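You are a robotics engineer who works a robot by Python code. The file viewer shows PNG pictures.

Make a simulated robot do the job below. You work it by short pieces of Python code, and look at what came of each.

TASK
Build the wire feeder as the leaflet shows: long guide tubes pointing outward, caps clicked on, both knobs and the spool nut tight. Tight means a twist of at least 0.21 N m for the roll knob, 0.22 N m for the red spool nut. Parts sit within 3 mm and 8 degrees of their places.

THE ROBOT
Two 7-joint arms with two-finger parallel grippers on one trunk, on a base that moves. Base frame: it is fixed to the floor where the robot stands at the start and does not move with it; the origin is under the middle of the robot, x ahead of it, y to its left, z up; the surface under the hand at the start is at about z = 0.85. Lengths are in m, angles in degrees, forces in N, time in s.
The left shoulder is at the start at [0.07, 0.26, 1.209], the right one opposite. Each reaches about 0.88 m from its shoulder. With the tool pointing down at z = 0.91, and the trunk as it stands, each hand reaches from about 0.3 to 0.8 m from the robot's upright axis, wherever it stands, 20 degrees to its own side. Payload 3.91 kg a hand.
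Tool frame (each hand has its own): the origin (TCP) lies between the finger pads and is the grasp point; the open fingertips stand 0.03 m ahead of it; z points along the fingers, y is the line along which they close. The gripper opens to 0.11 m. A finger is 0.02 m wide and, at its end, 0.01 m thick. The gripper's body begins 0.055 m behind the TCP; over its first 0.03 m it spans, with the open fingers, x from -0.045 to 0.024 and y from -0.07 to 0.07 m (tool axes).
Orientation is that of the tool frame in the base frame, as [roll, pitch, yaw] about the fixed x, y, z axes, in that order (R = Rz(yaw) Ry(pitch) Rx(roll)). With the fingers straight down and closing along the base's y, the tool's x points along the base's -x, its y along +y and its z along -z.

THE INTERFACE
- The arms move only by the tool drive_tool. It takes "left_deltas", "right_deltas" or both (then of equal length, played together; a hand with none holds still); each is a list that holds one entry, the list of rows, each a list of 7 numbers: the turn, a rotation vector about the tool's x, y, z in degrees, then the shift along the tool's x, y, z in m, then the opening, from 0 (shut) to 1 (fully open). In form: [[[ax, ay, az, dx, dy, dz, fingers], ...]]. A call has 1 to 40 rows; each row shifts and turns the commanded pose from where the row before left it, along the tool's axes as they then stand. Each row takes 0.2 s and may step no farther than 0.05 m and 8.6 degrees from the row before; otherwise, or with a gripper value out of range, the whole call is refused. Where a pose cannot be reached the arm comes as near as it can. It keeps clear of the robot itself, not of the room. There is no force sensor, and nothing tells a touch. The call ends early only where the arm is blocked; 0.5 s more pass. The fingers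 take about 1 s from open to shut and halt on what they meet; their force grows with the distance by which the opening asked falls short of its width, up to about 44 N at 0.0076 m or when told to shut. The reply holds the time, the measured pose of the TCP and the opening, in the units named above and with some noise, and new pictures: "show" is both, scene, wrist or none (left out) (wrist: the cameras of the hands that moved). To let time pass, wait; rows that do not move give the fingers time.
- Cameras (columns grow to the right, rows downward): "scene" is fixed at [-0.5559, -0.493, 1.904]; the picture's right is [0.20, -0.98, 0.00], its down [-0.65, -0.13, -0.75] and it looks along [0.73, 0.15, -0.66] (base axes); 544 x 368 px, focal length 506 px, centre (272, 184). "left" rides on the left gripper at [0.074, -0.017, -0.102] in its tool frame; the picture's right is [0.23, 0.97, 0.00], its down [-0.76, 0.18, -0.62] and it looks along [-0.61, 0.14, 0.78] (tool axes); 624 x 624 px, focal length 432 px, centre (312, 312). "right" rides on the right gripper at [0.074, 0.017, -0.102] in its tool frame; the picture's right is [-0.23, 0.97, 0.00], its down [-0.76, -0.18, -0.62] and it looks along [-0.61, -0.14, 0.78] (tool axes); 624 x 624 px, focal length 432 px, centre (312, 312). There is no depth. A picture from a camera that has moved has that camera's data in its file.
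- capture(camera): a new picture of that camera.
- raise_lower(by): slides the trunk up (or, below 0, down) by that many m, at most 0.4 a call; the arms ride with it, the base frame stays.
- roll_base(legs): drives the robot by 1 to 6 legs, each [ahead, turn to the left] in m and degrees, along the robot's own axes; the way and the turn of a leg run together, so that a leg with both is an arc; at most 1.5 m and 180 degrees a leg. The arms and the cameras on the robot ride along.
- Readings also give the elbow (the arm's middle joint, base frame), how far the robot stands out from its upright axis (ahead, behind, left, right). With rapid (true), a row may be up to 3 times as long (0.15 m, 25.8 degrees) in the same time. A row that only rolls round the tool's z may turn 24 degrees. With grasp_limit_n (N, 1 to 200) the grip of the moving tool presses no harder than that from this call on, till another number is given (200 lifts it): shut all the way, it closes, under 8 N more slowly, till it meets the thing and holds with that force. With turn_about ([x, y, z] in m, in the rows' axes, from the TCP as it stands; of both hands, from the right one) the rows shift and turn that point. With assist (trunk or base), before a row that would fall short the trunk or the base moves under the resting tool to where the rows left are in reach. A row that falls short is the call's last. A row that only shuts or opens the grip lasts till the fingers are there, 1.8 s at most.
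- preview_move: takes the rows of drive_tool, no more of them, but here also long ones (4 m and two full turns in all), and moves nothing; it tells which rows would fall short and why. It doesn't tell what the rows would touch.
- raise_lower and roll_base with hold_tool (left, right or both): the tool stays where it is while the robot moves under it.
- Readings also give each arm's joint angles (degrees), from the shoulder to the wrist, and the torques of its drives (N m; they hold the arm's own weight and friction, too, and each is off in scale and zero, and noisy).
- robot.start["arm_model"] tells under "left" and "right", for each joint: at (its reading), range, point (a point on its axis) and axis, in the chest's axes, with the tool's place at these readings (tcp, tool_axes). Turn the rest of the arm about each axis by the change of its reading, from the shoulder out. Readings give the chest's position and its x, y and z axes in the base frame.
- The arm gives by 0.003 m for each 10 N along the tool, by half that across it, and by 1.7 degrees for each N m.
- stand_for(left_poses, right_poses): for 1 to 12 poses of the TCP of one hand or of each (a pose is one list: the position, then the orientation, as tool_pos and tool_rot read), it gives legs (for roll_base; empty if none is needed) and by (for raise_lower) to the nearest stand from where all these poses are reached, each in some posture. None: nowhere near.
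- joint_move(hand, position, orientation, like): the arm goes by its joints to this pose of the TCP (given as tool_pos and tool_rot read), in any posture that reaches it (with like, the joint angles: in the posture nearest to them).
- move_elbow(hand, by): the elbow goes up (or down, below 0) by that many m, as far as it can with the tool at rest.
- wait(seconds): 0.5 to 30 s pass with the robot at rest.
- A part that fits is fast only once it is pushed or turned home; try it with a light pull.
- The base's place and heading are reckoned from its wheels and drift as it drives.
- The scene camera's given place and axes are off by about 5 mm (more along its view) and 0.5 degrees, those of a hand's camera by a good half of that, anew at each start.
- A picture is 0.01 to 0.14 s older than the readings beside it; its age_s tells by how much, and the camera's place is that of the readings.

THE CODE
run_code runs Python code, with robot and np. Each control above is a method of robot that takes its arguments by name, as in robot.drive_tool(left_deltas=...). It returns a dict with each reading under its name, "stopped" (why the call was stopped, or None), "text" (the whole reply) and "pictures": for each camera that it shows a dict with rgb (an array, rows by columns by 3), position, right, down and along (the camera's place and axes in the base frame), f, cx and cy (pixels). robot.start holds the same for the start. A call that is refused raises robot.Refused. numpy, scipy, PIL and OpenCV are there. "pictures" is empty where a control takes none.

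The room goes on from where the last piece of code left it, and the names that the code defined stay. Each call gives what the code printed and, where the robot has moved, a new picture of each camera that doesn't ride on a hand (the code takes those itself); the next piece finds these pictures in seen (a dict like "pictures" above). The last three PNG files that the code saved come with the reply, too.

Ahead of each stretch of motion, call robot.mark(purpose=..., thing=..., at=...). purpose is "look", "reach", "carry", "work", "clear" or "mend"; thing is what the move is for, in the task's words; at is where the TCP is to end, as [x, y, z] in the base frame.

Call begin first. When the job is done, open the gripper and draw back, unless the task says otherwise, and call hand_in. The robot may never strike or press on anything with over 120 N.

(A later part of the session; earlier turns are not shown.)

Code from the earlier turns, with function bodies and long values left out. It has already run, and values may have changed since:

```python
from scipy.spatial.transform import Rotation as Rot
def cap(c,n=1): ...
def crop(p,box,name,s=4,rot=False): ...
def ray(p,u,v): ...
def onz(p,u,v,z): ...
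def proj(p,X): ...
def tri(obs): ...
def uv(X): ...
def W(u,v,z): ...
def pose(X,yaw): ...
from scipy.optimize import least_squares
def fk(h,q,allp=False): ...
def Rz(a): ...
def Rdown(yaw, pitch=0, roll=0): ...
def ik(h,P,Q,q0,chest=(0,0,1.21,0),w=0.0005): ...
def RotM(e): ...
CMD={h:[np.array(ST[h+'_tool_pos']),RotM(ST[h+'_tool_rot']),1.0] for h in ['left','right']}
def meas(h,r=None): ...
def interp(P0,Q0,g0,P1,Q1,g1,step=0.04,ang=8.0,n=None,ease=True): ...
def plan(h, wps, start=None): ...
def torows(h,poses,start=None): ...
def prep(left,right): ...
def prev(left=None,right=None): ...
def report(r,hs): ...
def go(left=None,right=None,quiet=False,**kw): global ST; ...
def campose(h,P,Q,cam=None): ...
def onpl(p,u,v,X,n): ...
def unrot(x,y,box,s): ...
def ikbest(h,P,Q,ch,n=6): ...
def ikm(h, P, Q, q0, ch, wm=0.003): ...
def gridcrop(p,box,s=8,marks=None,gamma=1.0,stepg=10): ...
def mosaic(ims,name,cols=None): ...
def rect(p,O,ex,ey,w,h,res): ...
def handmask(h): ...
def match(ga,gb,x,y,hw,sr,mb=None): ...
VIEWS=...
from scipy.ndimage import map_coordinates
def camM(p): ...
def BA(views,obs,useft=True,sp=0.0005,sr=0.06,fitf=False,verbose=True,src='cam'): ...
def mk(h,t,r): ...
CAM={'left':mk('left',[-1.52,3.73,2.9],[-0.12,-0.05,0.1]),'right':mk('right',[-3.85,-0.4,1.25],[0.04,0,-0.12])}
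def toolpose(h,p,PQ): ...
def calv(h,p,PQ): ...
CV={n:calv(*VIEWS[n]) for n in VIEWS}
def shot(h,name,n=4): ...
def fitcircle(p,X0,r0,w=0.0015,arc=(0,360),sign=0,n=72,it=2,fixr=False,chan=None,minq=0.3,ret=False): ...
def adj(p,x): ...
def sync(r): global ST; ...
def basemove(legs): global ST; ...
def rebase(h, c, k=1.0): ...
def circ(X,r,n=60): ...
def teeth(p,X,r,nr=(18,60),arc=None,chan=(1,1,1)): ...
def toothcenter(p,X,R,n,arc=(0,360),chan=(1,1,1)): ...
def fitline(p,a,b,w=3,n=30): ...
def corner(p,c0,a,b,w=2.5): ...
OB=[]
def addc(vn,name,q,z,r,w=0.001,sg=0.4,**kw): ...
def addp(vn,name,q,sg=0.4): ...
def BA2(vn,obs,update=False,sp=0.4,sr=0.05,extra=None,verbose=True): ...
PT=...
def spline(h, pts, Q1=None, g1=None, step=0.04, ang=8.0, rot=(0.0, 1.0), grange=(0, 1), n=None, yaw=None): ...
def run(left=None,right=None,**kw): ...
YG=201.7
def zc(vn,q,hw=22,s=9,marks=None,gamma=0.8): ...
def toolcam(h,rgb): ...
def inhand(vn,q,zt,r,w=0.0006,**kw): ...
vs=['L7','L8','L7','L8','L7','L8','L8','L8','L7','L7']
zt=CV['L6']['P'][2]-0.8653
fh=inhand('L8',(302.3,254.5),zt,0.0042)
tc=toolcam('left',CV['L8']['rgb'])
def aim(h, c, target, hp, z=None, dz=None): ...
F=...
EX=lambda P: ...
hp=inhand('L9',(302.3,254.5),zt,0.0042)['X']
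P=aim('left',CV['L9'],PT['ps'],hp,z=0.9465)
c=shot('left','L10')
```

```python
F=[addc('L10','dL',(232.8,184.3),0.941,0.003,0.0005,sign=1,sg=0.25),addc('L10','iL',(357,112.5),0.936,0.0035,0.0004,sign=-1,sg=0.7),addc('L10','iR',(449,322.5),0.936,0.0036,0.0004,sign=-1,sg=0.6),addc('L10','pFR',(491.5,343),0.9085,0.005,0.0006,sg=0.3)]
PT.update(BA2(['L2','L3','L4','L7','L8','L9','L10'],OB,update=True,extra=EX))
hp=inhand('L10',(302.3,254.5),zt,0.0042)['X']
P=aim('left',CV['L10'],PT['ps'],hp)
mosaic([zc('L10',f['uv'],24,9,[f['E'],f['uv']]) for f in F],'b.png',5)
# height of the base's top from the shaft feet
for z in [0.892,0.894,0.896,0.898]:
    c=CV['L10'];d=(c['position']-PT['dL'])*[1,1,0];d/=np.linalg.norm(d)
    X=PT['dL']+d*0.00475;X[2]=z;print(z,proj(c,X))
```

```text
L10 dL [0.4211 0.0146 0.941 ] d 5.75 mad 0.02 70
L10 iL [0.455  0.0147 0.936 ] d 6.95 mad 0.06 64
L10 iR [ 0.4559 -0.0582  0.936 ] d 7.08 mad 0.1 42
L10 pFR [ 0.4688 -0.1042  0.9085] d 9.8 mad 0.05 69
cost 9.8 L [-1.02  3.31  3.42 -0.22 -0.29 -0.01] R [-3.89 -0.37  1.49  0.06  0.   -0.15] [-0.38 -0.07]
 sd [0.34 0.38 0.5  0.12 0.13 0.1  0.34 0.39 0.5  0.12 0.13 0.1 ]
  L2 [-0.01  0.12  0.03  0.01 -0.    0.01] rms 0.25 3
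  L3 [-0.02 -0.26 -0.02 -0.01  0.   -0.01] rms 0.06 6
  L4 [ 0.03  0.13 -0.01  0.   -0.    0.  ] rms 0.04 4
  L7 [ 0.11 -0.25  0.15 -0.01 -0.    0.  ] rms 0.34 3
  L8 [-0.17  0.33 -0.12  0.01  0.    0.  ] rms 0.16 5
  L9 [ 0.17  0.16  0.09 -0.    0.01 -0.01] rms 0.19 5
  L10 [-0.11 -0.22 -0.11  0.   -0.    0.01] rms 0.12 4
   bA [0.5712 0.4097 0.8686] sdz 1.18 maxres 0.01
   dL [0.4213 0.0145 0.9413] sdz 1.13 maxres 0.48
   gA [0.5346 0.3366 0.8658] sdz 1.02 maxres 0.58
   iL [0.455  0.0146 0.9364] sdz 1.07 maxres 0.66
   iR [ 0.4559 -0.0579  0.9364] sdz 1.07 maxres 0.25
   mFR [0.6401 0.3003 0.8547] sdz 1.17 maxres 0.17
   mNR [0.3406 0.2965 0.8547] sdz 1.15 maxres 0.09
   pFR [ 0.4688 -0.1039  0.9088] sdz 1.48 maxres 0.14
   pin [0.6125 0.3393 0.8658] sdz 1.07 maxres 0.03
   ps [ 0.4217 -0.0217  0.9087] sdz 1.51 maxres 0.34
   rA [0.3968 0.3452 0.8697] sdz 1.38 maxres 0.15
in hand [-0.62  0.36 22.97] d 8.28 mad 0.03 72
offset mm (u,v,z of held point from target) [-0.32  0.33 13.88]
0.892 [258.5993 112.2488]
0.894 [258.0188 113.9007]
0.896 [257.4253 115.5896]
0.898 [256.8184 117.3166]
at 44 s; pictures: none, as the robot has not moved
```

```python
P=aim('left',CV['L10'],PT['ps'],hp,z=0.9302)
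P1=P.copy();P1[2]=CMD['left'][0][2]-0.003
go([dict(P=P1,n=1),dict(P=P,step=0.004)])
c=shot('left','L11');print(uv(c['P']))
gridcrop(c,(200,140,420,320),6,[proj(c,PT[k]) for k in ['ps','dL','iL']],0.6,stepg=20).save('a.png')
```

```text
offset mm (u,v,z of held point from target) [-0.32  0.33 13.88]
left P [ 0.3615 -0.2167  0.9309] err mm [-1.5 -1.9  0.1] rot err [ 0.13 -0.06  0.1 ] w 0.022 
   q [103.6, -16.0, -107.5, 103.7, -66.4, 7.8, 73.8] tq [22.57, 1.81, 6.54, -0.71, 0.18, 0.18, 0.08]
t 45.3 stopped None chest [0.0611, 0.0001, 1.2107]
[ 0.4207 -0.0218  0.9304]
at 45 s; pictures: scene, a.png
```

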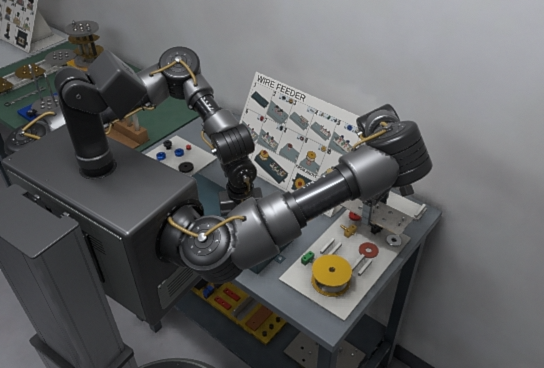

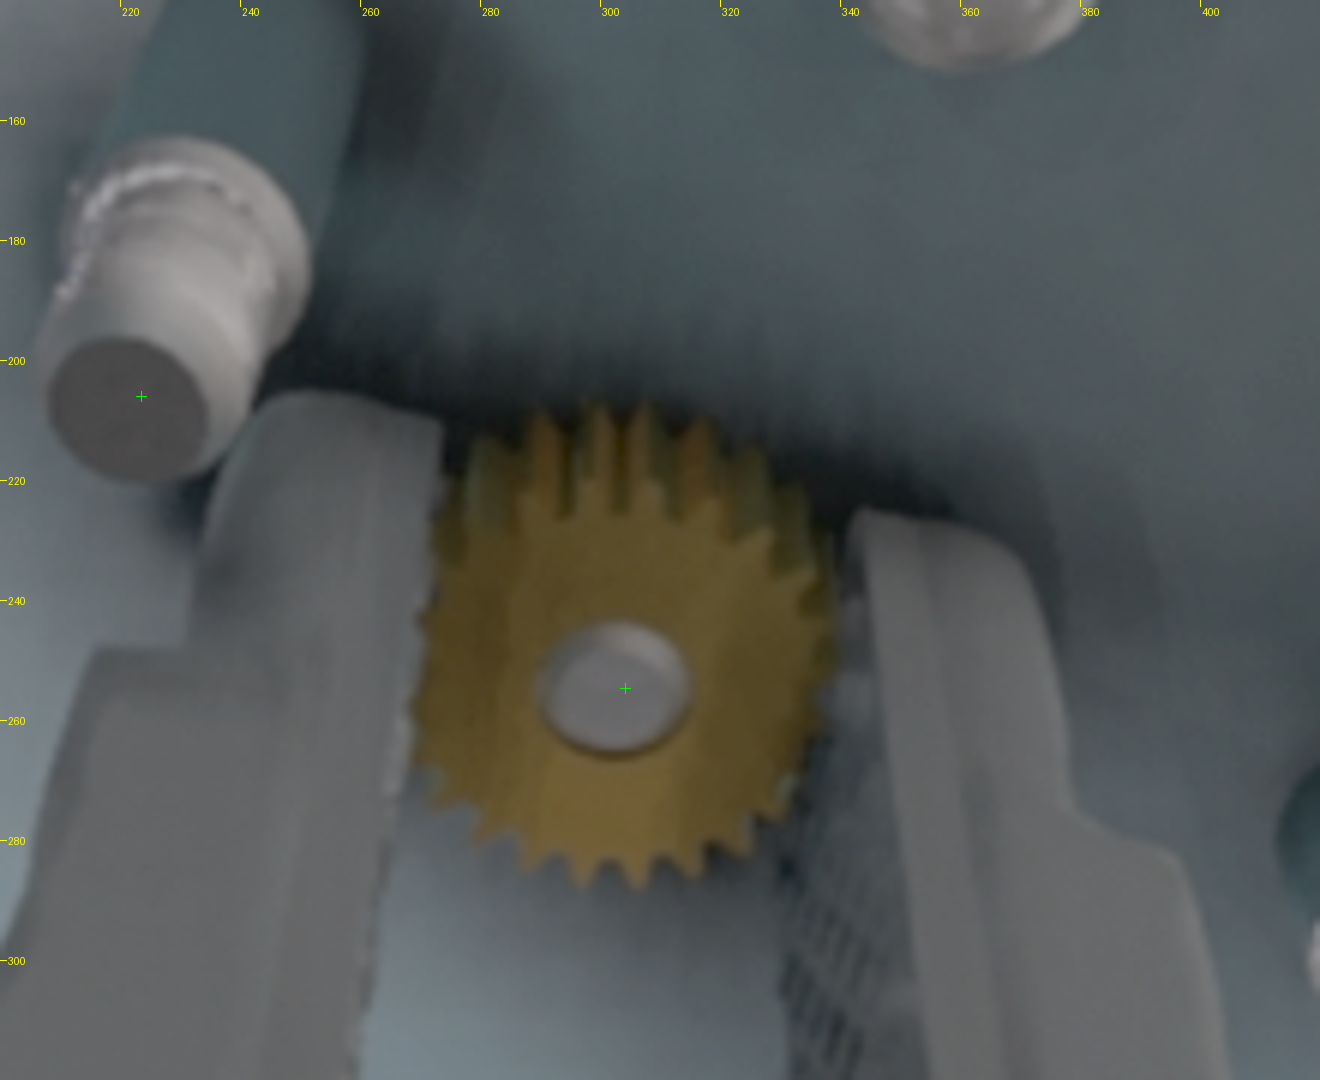

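```python
robot.mark(purpose='clear',thing='the brass gear',at=(CMD['left'][0]+[0,0,0.05]).tolist())
go([dict(g=0.31,n=1)],quiet=True)
shot('left','L12')
rebase('left',CV['L12'])
robot.mark(purpose='reach',thing='a black gear',at=[PT['gA'][0],PT['gA'][1],0.8875])
P=CMD['left'][0];G_=PT['gA']
run(spline('left',[[P[0],P[1],1.04],W(0.53,0.2,1.03),[G_[0],G_[1],1.0],[G_[0],G_[1],0.92]],g1=0.62,grange=(0.3,0.8)))
c=shot('left','L13')
mosaic([gridcrop(CV['L12'],(200,140,420,320),4,None,0.6,stepg=20),gridcrop(c,(130,90,480,380),2.5,[proj(c,G_)],0.7,stepg=20)],'a.png')
```

```text
15 rows: every row is in reach
left P [0.6303 0.0464 0.9201] err mm [0.3 0.2 0.1] rot err [-0.07  0.19  0.4 ] w 0.0679 
   q [105.2, 33.6, -120.7, 106.6, -65.3, 6.1, 25.7] tq [26.15, -1.94, 6.02, -1.09, -0.03, 0.0, 0.01]
t 49.6 stopped None chest [0.06, -0.0005, 1.2093]
at 50 s; pictures: scene, a.png
```

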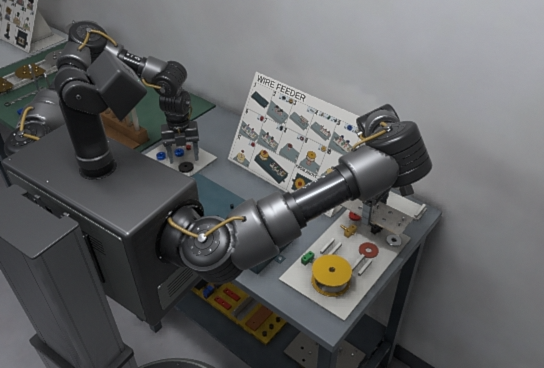

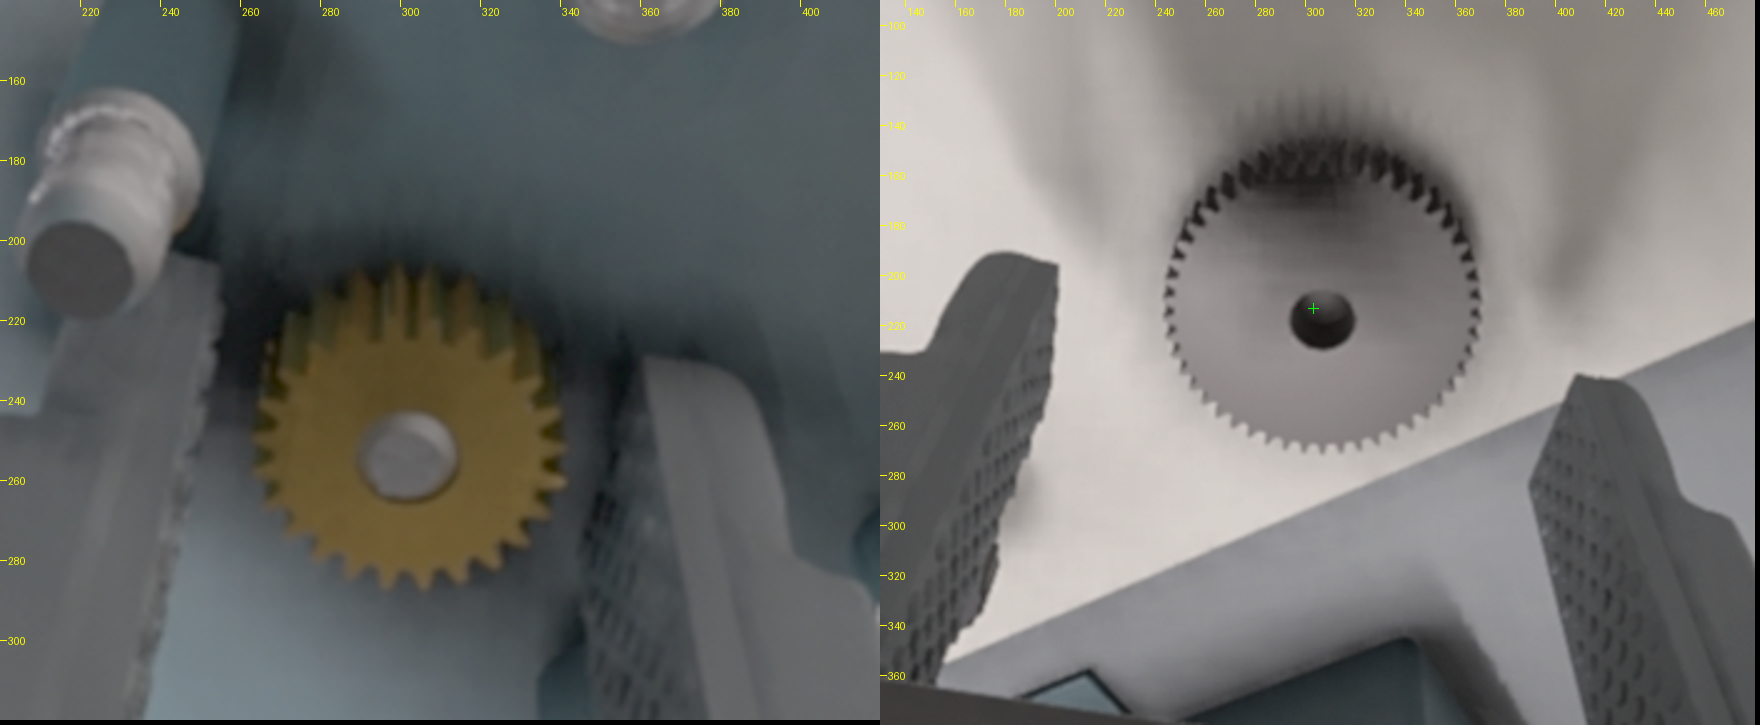

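```python
f=addc('L13','gA',(307,217.8),0.8655,0.005,0.0006,sg=0.25)
print(proj(c,PT['mFR']),proj(c,PT['rA']))
PT.update(BA2(['L2','L3','L4','L7','L8','L9','L10','L13'],OB,update=True,extra=EX))
gridcrop(CV['L13'],(0,0,624,430),2.4,[proj(CV['L13'],PT[k]) for k in ['gA','mFR','rA']],stepg=50).save('a.png')
```

```text
L13 gA [0.5349 0.3341 0.8655] d 10.09 mad 0.02 67
[593.1218 163.4184] [ 25.8687 327.7016]
cost 12.4 L [-1.09  3.54  3.17 -0.13 -0.21  0.01] R [-3.89 -0.37  1.49  0.06  0.   -0.15] [-0.38 -0.07]
 sd [0.34 0.37 0.49 0.11 0.12 0.1  0.34 0.39 0.5  0.12 0.13 0.1 ]
  L2 [ 0.13  0.12  0.05  0.01 -0.02  0.  ] rms 0.26 3
  L3 [ 0.01 -0.38 -0.14 -0.01  0.01 -0.01] rms 0.16 6
  L4 [-0.23 -0.13  0.22 -0.    0.    0.01] rms 0.1 4
  L7 [ 0.1  -0.33  0.18 -0.01 -0.    0.  ] rms 0.36 3
  L8 [-0.21  0.26 -0.11  0.01  0.    0.  ] rms 0.16 5
  L9 [ 0.17  0.18  0.08 -0.    0.01 -0.01] rms 0.18 5
  L10 [-0.07 -0.13 -0.15  0.   -0.    0.01] rms 0.12 4
  L13 [ 0.07  0.4  -0.13  0.   -0.   -0.  ] rms 0.04 1
   bA [0.5714 0.4085 0.8695] sdz 1.12 maxres 0.06
   dL [0.4213 0.0145 0.9412] sdz 1.14 maxres 0.49
   gA [0.5352 0.3355 0.8674] sdz 0.8 maxres 0.58
   iL [0.4551 0.0146 0.9363] sdz 1.08 maxres 0.71
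   iR [ 0.456  -0.0578  0.9363] sdz 1.08 maxres 0.22
   mFR [0.64   0.2997 0.8557] sdz 1.13 maxres 0.25
   mNR [0.3418 0.2958 0.8557] sdz 1.11 maxres 0.18
   pFR [ 0.4688 -0.1039  0.9086] sdz 1.48 maxres 0.13
   pin [0.6125 0.3382 0.8674] sdz 0.87 maxres 0.08
   ps [ 0.4216 -0.0217  0.9085] sdz 1.52 maxres 0.34
   rA [0.3978 0.3443 0.8706] sdz 1.35 maxres 0.17
at 50 s; pictures: a.png
```

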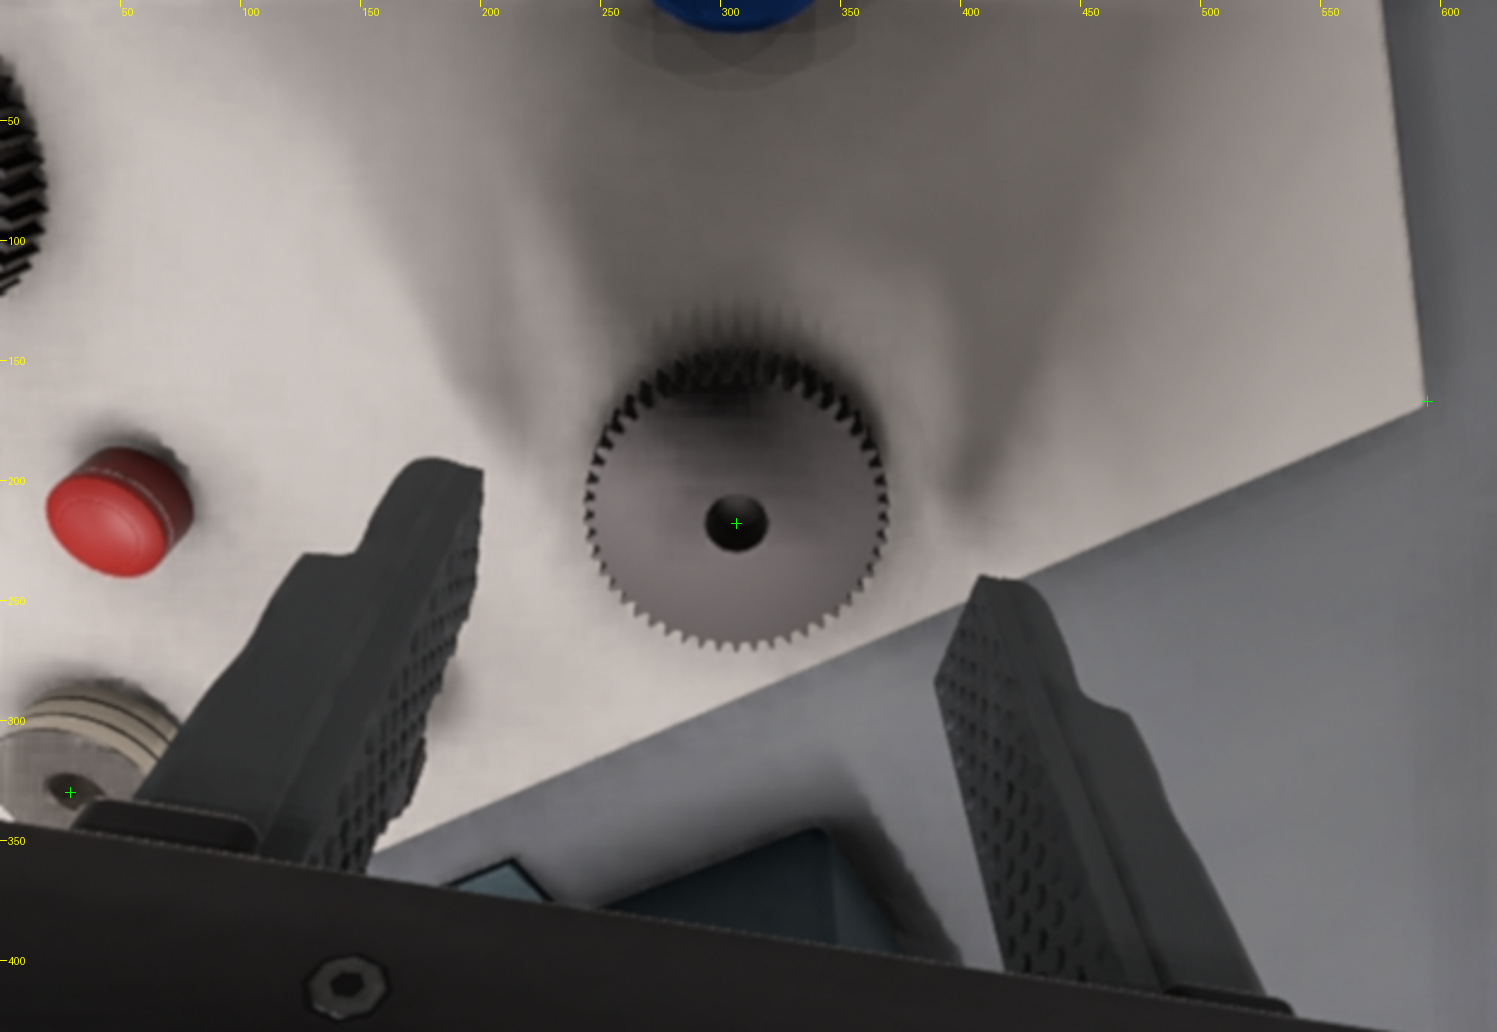

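```python
addp('L13','mFR',corner(CV['L13'],(593.5,168),(583,70),(500,206)));addc('L13','rA',(31,329.5),0.870,0.0055,0.0008,sg=0.6)
VL=['L2','L3','L4','L7','L8','L9','L10','L13']
PT.update(BA2(VL,OB,update=True,extra=EX))
c=CV['L13'];rebase('left',c);G_=PT['gA']
go([dict(P=[G_[0],G_[1],0.8885],g=0.56,step=0.014)],quiet=True)
go([dict(g=0.0,n=1)])
c=shot('left','L14');print(uv(c['P']))
gridcrop(c,(170,130,440,350),5,None,0.7,stepg=20).save('a.png')
```

```text
L13 rA [0.398  0.3439 0.87  ] d 10.4 mad 0.24 44
cost 13.9 L [-1.15  3.6   3.05 -0.1  -0.16 -0.  ] R [-3.89 -0.37  1.49  0.06  0.   -0.15] [-0.37 -0.07]
 sd [0.34 0.35 0.49 0.1  0.12 0.11 0.34 0.39 0.5  0.12 0.13 0.1 ]
  L2 [ 0.1   0.14 -0.    0.01 -0.01  0.  ] rms 0.36 3
  L3 [-0.05 -0.4  -0.24 -0.02  0.01  0.  ] rms 0.14 6
  L4 [-0.28 -0.22  0.05 -0.    0.    0.  ] rms 0.05 4
  L7 [ 0.09 -0.33  0.2  -0.01 -0.    0.  ] rms 0.37 3
  L8 [-0.23  0.23 -0.11  0.    0.    0.  ] rms 0.16 5
  L9 [ 0.18  0.18  0.08 -0.    0.   -0.01] rms 0.18 5
  L10 [-0.04 -0.1  -0.17  0.   -0.    0.01] rms 0.12 4
  L13 [0.21 0.54 0.18 0.01 0.   0.01] rms 0.14 3
   bA [0.5714 0.4083 0.8693] sdz 1.09 maxres 0.07
   dL [0.4213 0.0145 0.9412] sdz 1.15 maxres 0.51
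   gA [0.5352 0.3354 0.8671] sdz 0.78 maxres 0.68
   iL [0.4551 0.0147 0.9363] sdz 1.08 maxres 0.73
   iR [ 0.456  -0.0578  0.9363] sdz 1.09 maxres 0.2
   mFR [0.6399 0.2994 0.8562] sdz 0.8 maxres 0.19
   mNR [0.3422 0.2954 0.8561] sdz 0.83 maxres 0.38
   pFR [ 0.4689 -0.1038  0.9085] sdz 1.49 maxres 0.12
   pin [0.6125 0.3381 0.8671] sdz 0.86 maxres 0.02
   ps [ 0.4216 -0.0216  0.9083] sdz 1.52 maxres 0.35
   rA [0.3979 0.3441 0.8703] sdz 0.88 maxres 0.27
left P [0.6287 0.045  0.8887] err mm [-1.3  0.1  0.2] rot err [-0.02  0.32  0.3 ] w 0.0461 
   q [101.2, 32.8, -121.2, 104.9, -63.5, 3.1, 24.9] tq [26.77, -0.78, 5.64, -0.52, -0.16, 0.06, 0.0]
t 52.4 stopped None chest [0.06, -0.0007, 1.2093]
[0.5342 0.3351 0.8891]
at 52 s; pictures: scene, a.png
```

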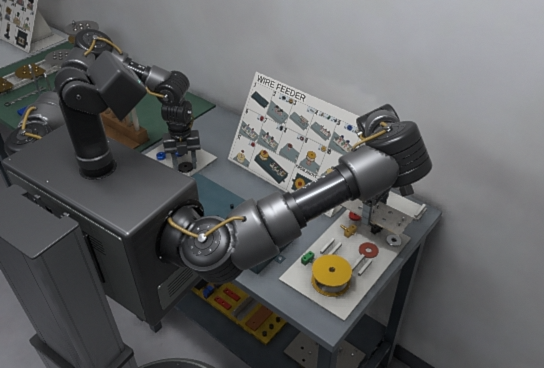

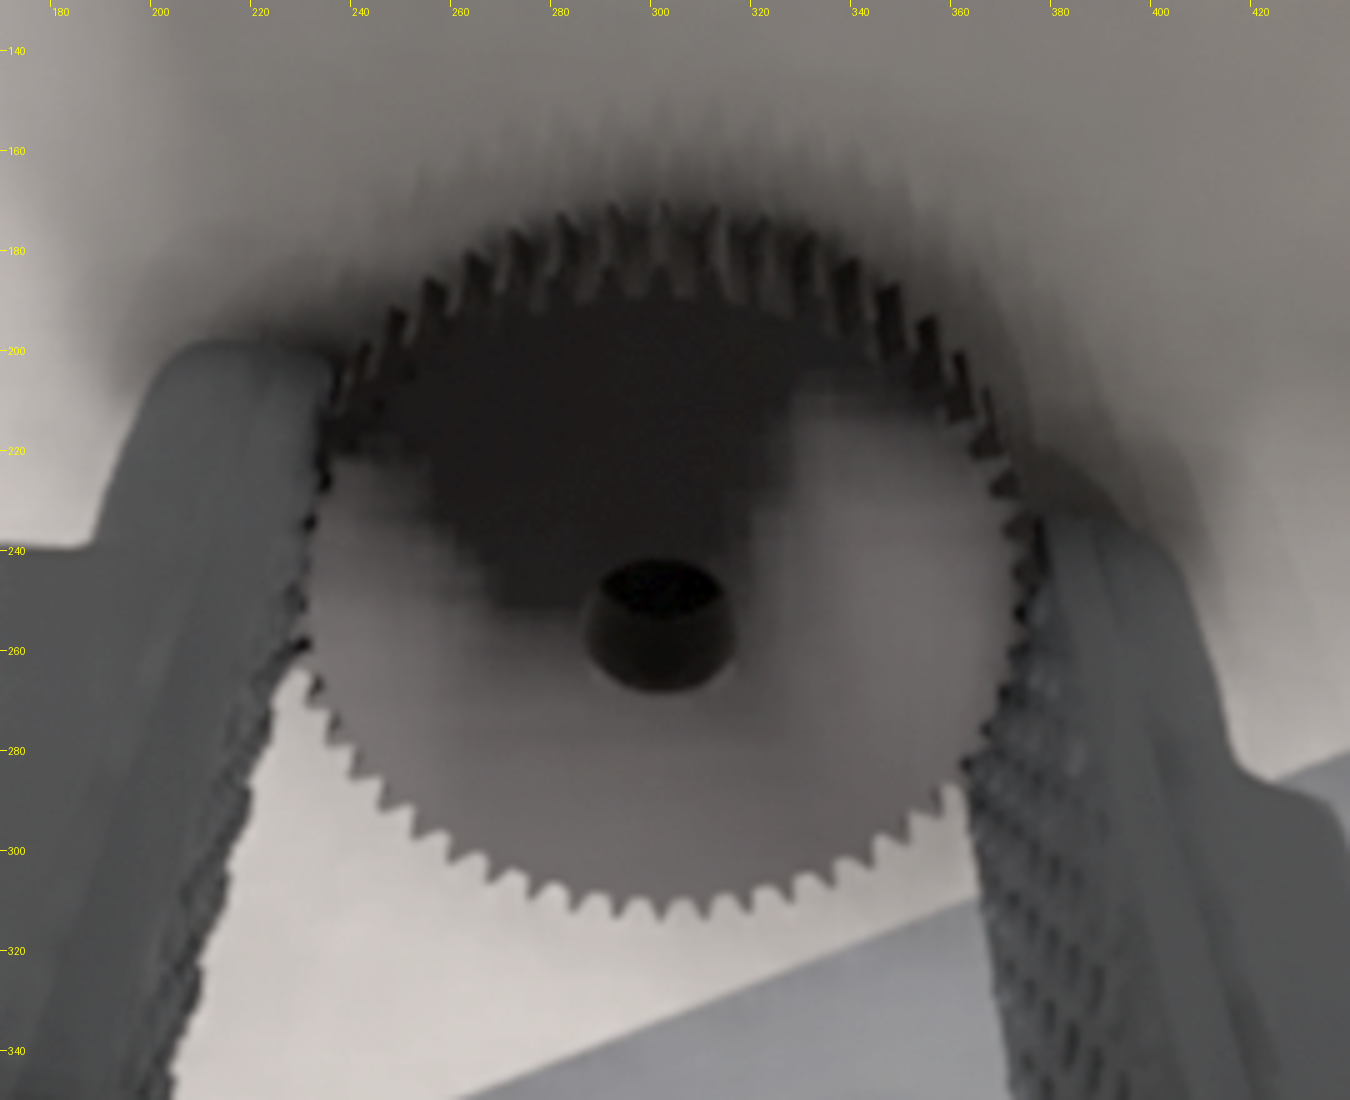

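```python
import warnings;warnings.filterwarnings('ignore')
def yawof(Q): return np.degrees(np.arctan2(-Q[1,0],-Q[0,0]))
def phase(p,X,rs,n,arc,chan):
    k,F=teeth(p,X,rs,arc=arc,chan=chan);return (-np.degrees(np.angle(F[n]))/n)%(360/n),k,abs(F[n])
c12=CV['L12']
fp=fitcircle(c12,onz(c12,302,254,0.9075),0.0042,0.0005,chan=(1,0,-1))
lk=yawof(c12['Q'])
for arc in [(lk-70,lk+70),(lk-120,lk+120),(lk-180,lk+179)]: print(phase(c12,fp['X'],[0.0115,0.012,0.0123],24,arc,(1,0,-1)))
ap=phase(c12,fp['X'],[0.0115,0.012,0.0123],24,(lk-120,lk+120),(1,0,-1))[0]
zt=CV['L14']['P'][2]-PT['gA'][2]
fh=inhand('L14',(302,255),zt,0.005,arc=(60,300));tc=toolcam('left',CV['L14']['rgb'])
for rr in [0.0232,0.0236,0.024,0.0244,0.0248]: print(rr,phase(tc,fh['X'],[rr],48,(115,245),(-1,-1,-1)))
at=phase(tc,fh['X'],[0.0236,0.024,0.0244],48,(115,245),(-1,-1,-1))[0]
PT['dR']=(PT['dL']+PT['iR']-PT['iL'])*0.5+0.5*np.r_[2*PT['ps'][:2]-PT['dL'][:2],PT['dL'][2]];print(uv(PT['dR']))
def meshyaw(ap,at,Xg,y0):
    thv=np.degrees(np.arctan2(Xg[1]-PT['ps'][1],Xg[0]-PT['ps'][0]));best=None
    for y in np.arange(y0-3.75,y0+3.75,0.02):
        d=Rdown(y)@np.array([np.cos(np.radians(at)),np.sin(np.radians(at)),0]);ag=np.degrees(np.arctan2(d[1],d[0]))
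        e=abs((24*(thv-ap)+48*(thv+180-ag))%360-180)
        if best is None or e<best[0]: best=(e,y)
    return best[1]
y1=meshyaw(ap,at,PT['dR'],YG);print('yaw',y1,'now',yawof(CV['L14']['Q']))
hp=fh['X']
rebase('left',CV['L14']);Q1=Rdown(y1-0.3);D=PT['dR']-Q1@(hp*[1,1,0])
robot.mark(purpose='carry',thing='a black gear',at=[D[0],D[1],0.93])
P=CMD['left'][0]
run(spline('left',[P+[0,0,0.11],W(0.52,0.2,1.03),[D[0],D[1],1.04],[D[0],D[1],0.981]],Q1))
c=shot('left','L15')
gridcrop(c,(120,0,560,400),3.5,[proj(c,PT[k]) for k in ['ps','dL','iL','iR','pFR','dR']],0.7,stepg=20).save('a.png')
```

```text
(np.float64(10.222203769701682), 24, np.float64(4905.8236876427445))
(np.float64(10.174684973887395), 24, np.float64(7341.146473967672))
(np.float64(10.161961009329247), 24, np.float64(9283.124751385716))
in hand [-0.16  0.22 22.  ] d 9.88 mad 0.04 70
0.0232 (np.float64(2.913541431763813), 47, np.float64(11336.762040599175))
0.0236 (np.float64(2.932889814523678), 47, np.float64(10964.787085766025))
0.024 (np.float64(2.8971899201060354), 47, np.float64(8530.055858367634))
0.0244 (np.float64(2.824840130128974), 48, np.float64(3979.250635353606))
0.0248 (np.float64(2.7343713196394965), 47, np.float64(375.10437863099804))
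[ 0.4221 -0.0579  0.9412]
yaw 200.67000000000138 now -157.9370357725156
15 rows: every row is in reach
left P [ 0.3484 -0.249   0.9811] err mm [2.8 0.  0.1] rot err [ 0.04 -0.09  0.33] w 0.046 
   q [109.8, -19.6, -102.5, 98.4, -68.2, 15.6, 72.2] tq [21.7, 4.07, 6.37, -1.79, -0.12, -0.05, 0.04]
t 55.9 stopped None chest [0.0599, -0.0009, 1.2098]
at 56 s; pictures: scene, a.png
```

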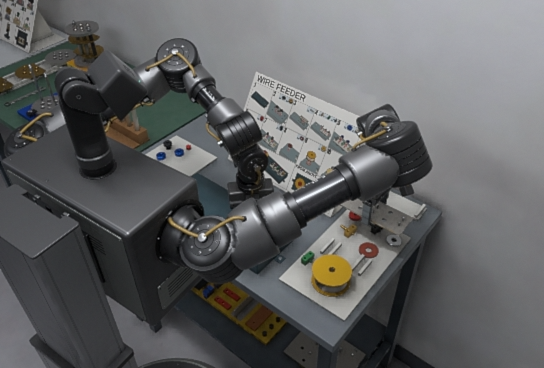

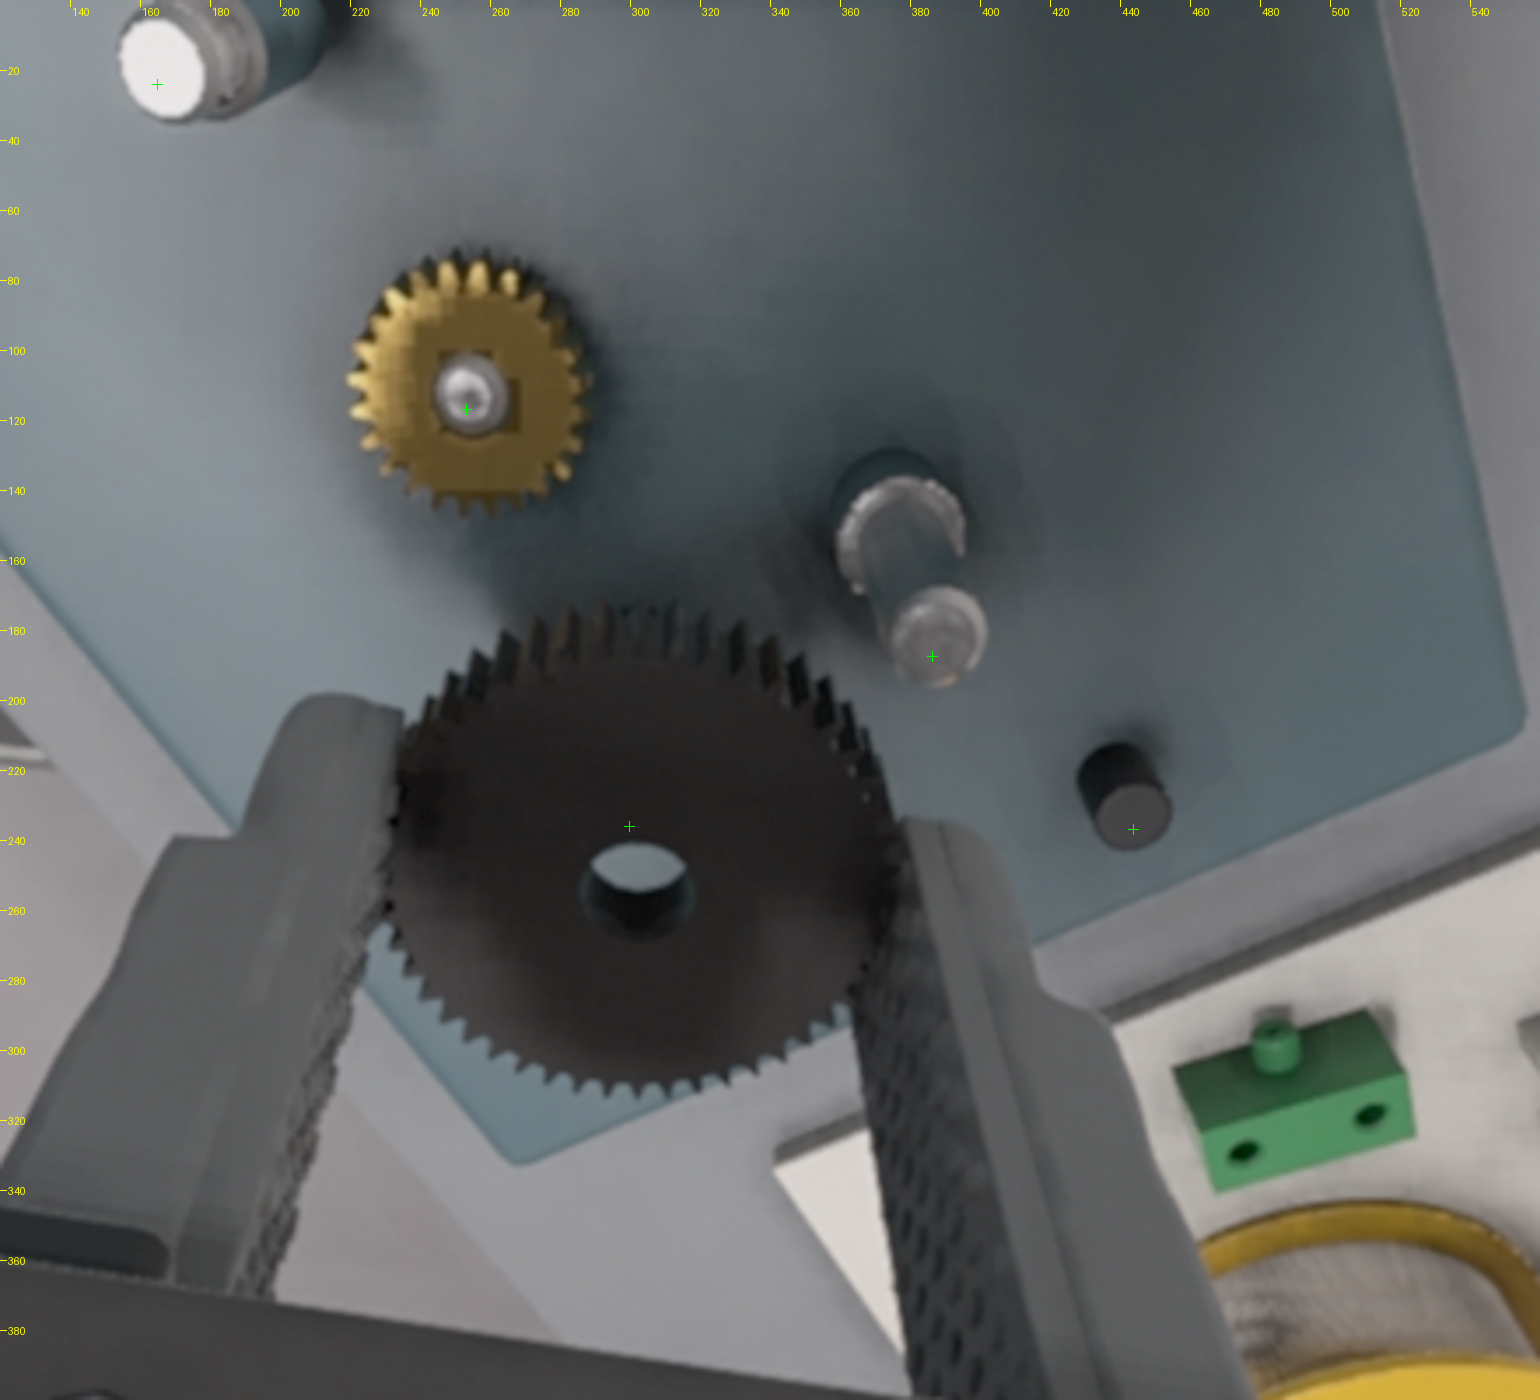

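```python
def loc(vn,obs=None,sp=1.0,sr=0.08):
    h=VIEWS[vn][0];P0,Q0=toolpose(*VIEWS[vn]);ob=[o for o in (obs or OB) if o[0]==vn and o[1] in PT]
    X=np.array([PT[o[1]] for o in ob]);q=np.array([o[2:4] for o in ob],float);sg=np.array([o[4] for o in ob])
    tp=lambda x:(P0+x[:3]*1e-3,Rot.from_rotvec(np.radians(x[3:])).as_matrix()@Q0)
    s=least_squares(lambda x:np.r_[((proj(campose(h,*tp(x),CAM),X)-q)/sg[:,None]).ravel(),x[:3]/sp,x[3:]/sr],np.zeros(6),loss='soft_l1',f_scale=1.5)
    P,Q=tp(s.x);cc=campose(h,P,Q,CAM);cc.update(rgb=CV[vn]['rgb'],P=P,Q=Q,h=h);CV[vn]=cc
    print('loc',vn,s.x.round(2),'res',(proj(cc,X)-q).round(1).tolist());return cc
F=[addc('L15','dL',(166.3,17.7),0.9412,0.003,0.0005,sign=-1,sg=0.4),addc('L15','ps',(253.8,113),0.908,0.0042,0.0005,chan=(1,0,-1),sg=0.5),addc('L15','iR',(387,183.3),0.9363,0.0036,0.0005,sign=-1,sg=0.6),addc('L15','pFR',(444,233.3),0.9085,0.005,0.0006,sg=0.3)]
c=loc('L15')
tc=toolcam('left',c['rgb'])
fh=inhand('L15',(302,254.5),zt,0.005)
def gearfit(tc,X0,n,arcs,chan,R):
    img=tc['rgb'].astype(float)@np.array(chan,float)
    def sc(x):
        tot=0
        for (a0,a1) in arcs:
            a=np.radians(np.arange(a0,a1,0.4));s=0
            for rr in R:
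                q=proj(tc,np.array([x[0]*1e-3,x[1]*1e-3,X0[2]])+np.c_[np.cos(a),np.sin(a),0*a]*rr);s=s+map_coordinates(img,[q[:,1]-.5,q[:,0]-.5],order=1)
            from scipy.ndimage import gaussian_filter1d
            s=s-gaussian_filter1d(s,15);tot=tot+(s*np.exp(-1j*n*a)).sum()
        return tot
    from scipy.optimize import minimize
    s=minimize(lambda x:-abs(sc(x)),X0[:2]*1e3,method='Nelder-Mead',options=dict(initial_simplex=X0[:2]*1e3+np.array([[0,0],[.3,0],[0,.3]])))
    return s.x,(-np.degrees(np.angle(sc(s.x)))/n)%(360/n)
print(gearfit(toolcam('left',CV['L14']['rgb']),fh['X'],48,[(112,248)],(-1,-1,-1),np.arange(0.022,0.0255,0.0003)))
print(gearfit(tc,fh['X'],48,[(112,248)],(-1,-1,-1),np.arange(0.022,0.0255,0.0003)))
mosaic([zc('L15',f['uv'],17,10,[f['E'],f['uv']]) for f in F],'b.png',4)
gridcrop(CV['L14'],(220,160,390,325),8,[fh['E'],proj(tc,circ(fh['X'],0.025,192)),proj(tc,circ(fh['X'],0.02275,192)),proj(tc,circ(fh['X']+[0,0,0.0105],0.025,192))],0.6).save('a.png')
```

```text
L15 dL [0.4222 0.0151 0.9412] d 6.15 mad 0.03 72
L15 ps [ 0.4228 -0.0209  0.908 ] d 8.54 mad 0.1 70
L15 iR [ 0.4568 -0.0566  0.9363] d 6.68 mad 0.05 54
L15 pFR [ 0.4695 -0.1023  0.9085] d 9.61 mad 0.04 70
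loc L15 [-0.91 -0.25  1.29 -0.01  0.02 -0.02] res [[0.2, -0.1], [-0.6, 0.2], [-0.2, -0.0], [0.1, 0.1]]
in hand [ 0.08  0.14 22.  ] d 10.61 mad 0.05 63
(array([0.3421, 0.3486]), np.float64(3.1691020149357274))
(array([0.3061, 0.3546]), np.float64(3.1889081420026817))
at 56 s; pictures: b.png, a.png
```

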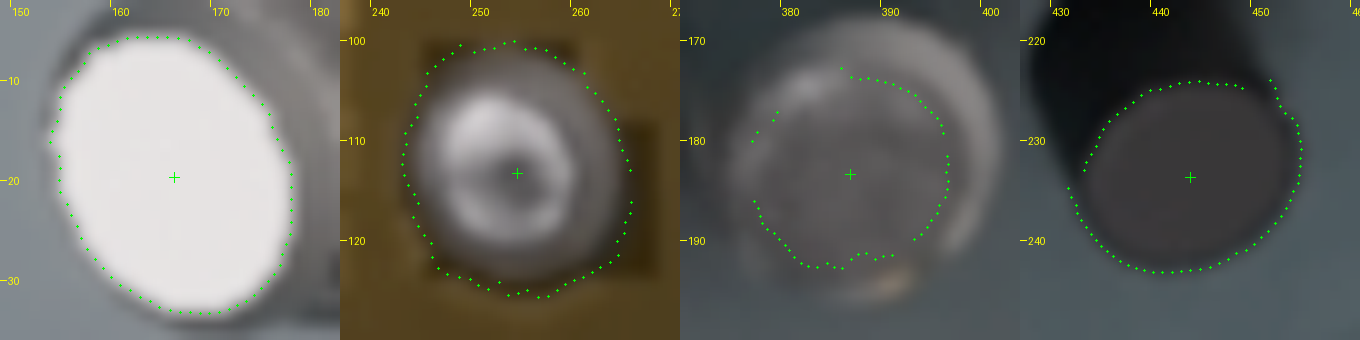

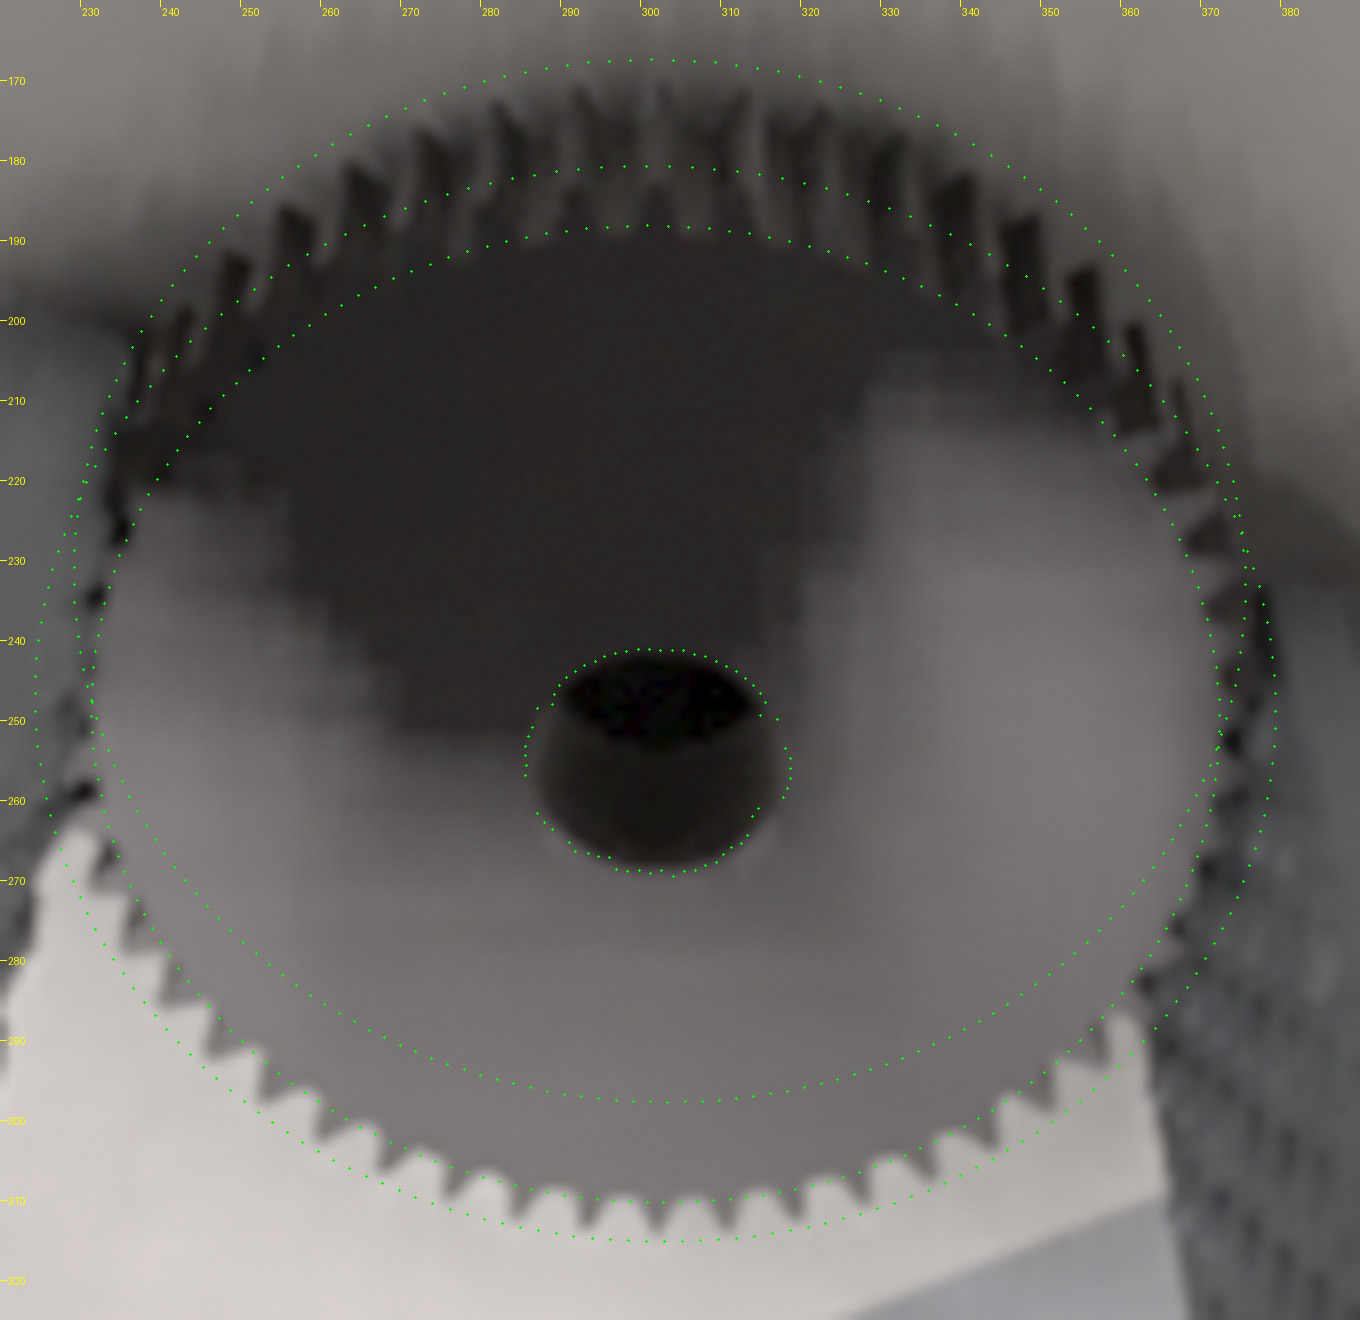

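```python
hp=np.array([0.0001,0.00025,zt])
fp=fitcircle(c,onz(c,253.8,113,0.9075),0.0042,0.0005,chan=(1,0,-1))
ap2=phase(c,fp['X'],[0.0115,0.012],24,(0,359),(1,0,-1));print(ap,ap2)
y1=meshyaw(ap2[0],3.08,PT['dR'],YG);ynow=yawof(c['Q'])%360;print(y1,ynow)
Q1=Rz(y1-ynow)@CMD['left'][1]
P=aim('left',c,PT['dR'],hp,z=0.9435)
P1=P.copy();P1[2]=CMD['left'][0][2]-0.003
go([dict(P=P1,Q=Q1,n=2),dict(P=P,step=0.006)])
c=shot('left','L16');print(uv(c['P']))
gridcrop(c,(190,100,470,340),5.5,[proj(c,PT[k]) for k in ['ps','iR','dR']],0.6,stepg=20).save('a.png')
```

```text
10.174684973887395 (np.float64(10.511450886806113), 24, np.float64(11589.277215566515))
200.67000000000138 200.71011815301256
offset mm (u,v,z of held point from target) [ 1.38  0.75 18.28]
left P [ 0.3459 -0.2489  0.9416] err mm [ 1.9  0.1 -1.4] rot err [ 0.16 -0.15  0.37] w 0.046 
   q [106.5, -21.0, -106.8, 97.6, -65.7, 12.3, 72.3] tq [21.1, 2.74, 7.16, -1.65, 0.55, -0.14, 0.03]
t 58.1 stopped None chest [0.0616, -0.0002, 1.2074]
[ 0.4223 -0.0572  0.9422]
at 58 s; pictures: scene, a.png
```

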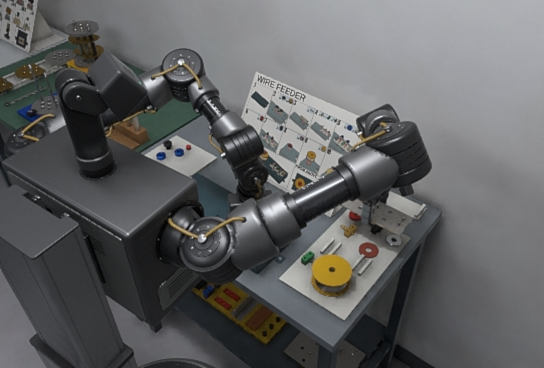

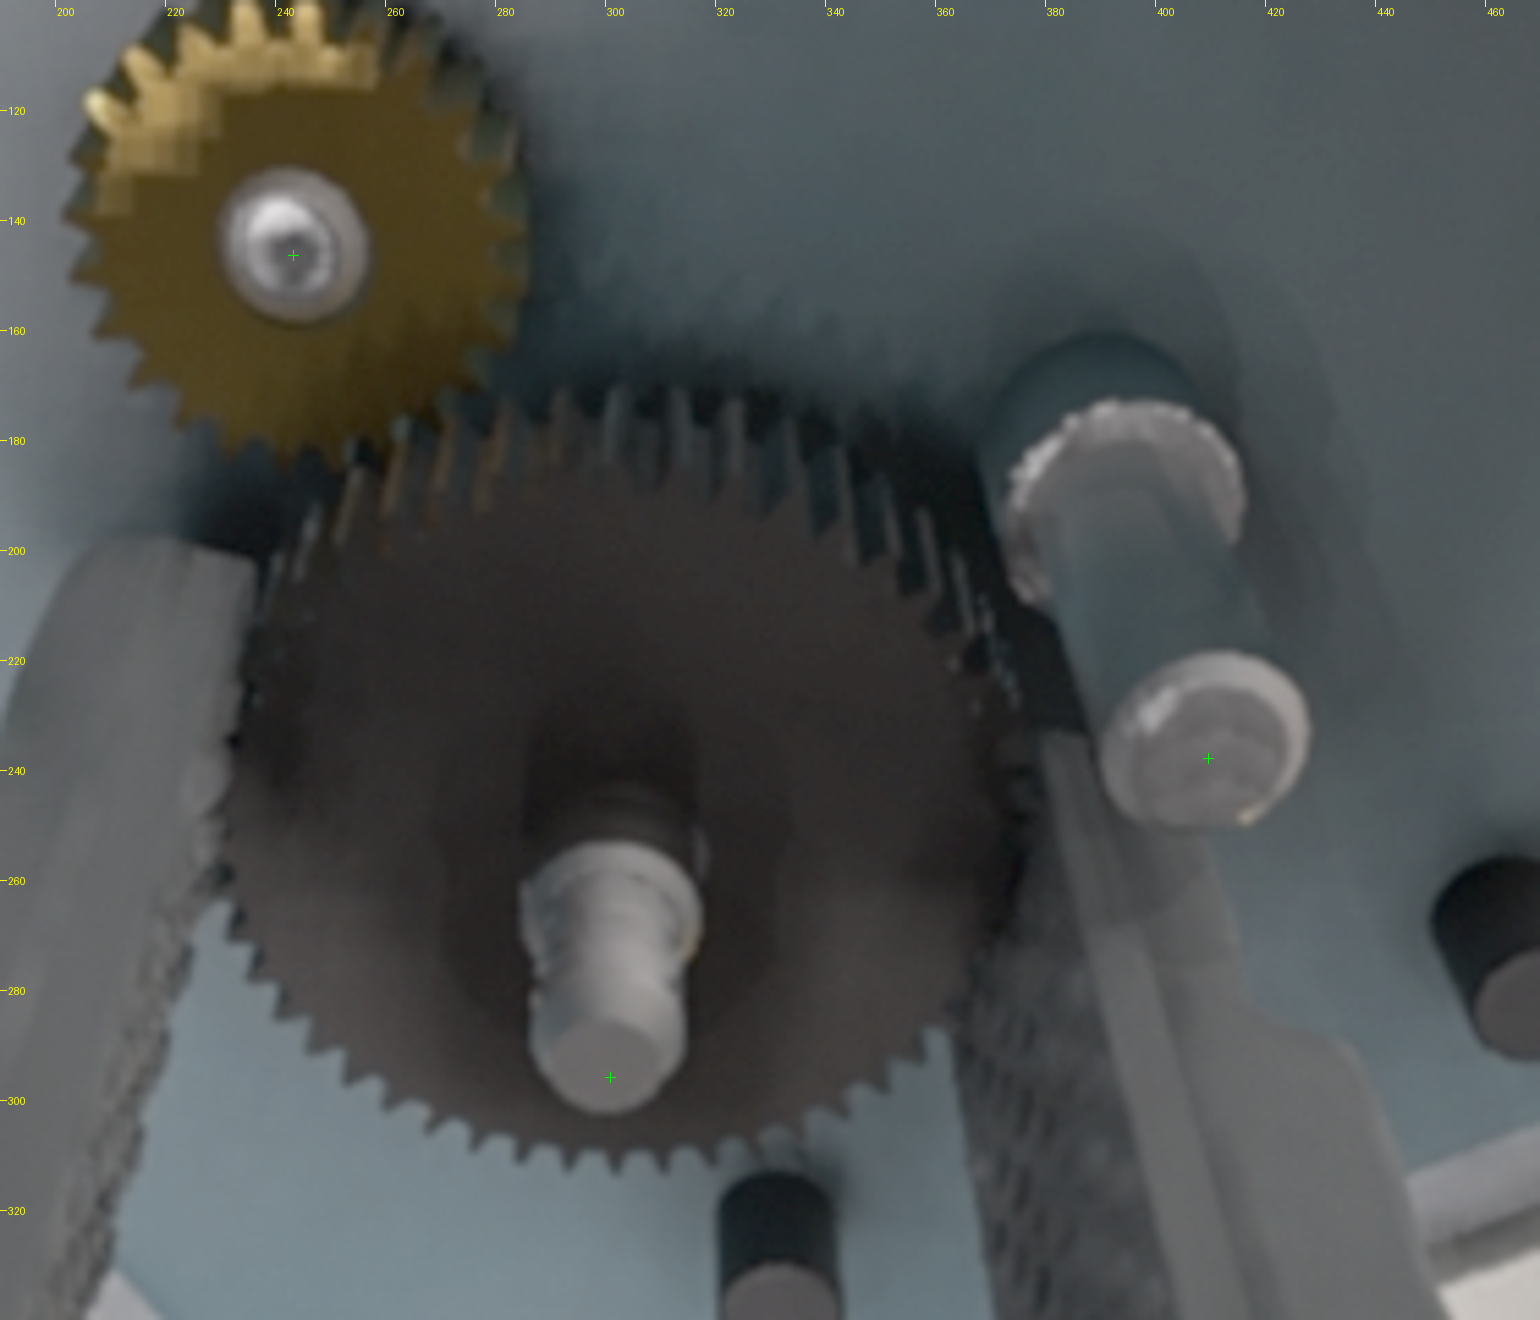

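```python
go([dict(P=CMD['left'][0]+[0,0,0.9298-0.9428],step=0.004)])
c=shot('left','L17');print(uv(c['P']))
gridcrop(c,(190,100,470,340),5.5,[proj(c,PT[k]) for k in ['ps','iR','dR']],0.6,stepg=20).save('a.png')
```

```text
left P [ 0.347  -0.2491  0.9305] err mm [ 3.  -0.1  0.5] rot err [ 0.16 -0.15  0.37] w 0.0461 
   q [105.1, -21.4, -107.9, 97.0, -65.3, 11.2, 71.9] tq [21.23, 1.09, 7.38, -1.91, 0.84, -0.25, 0.01]
t 59.3 stopped None chest [0.0615, 0.0002, 1.2074]
[ 0.4232 -0.057   0.9309]
at 59 s; pictures: scene, a.png
```

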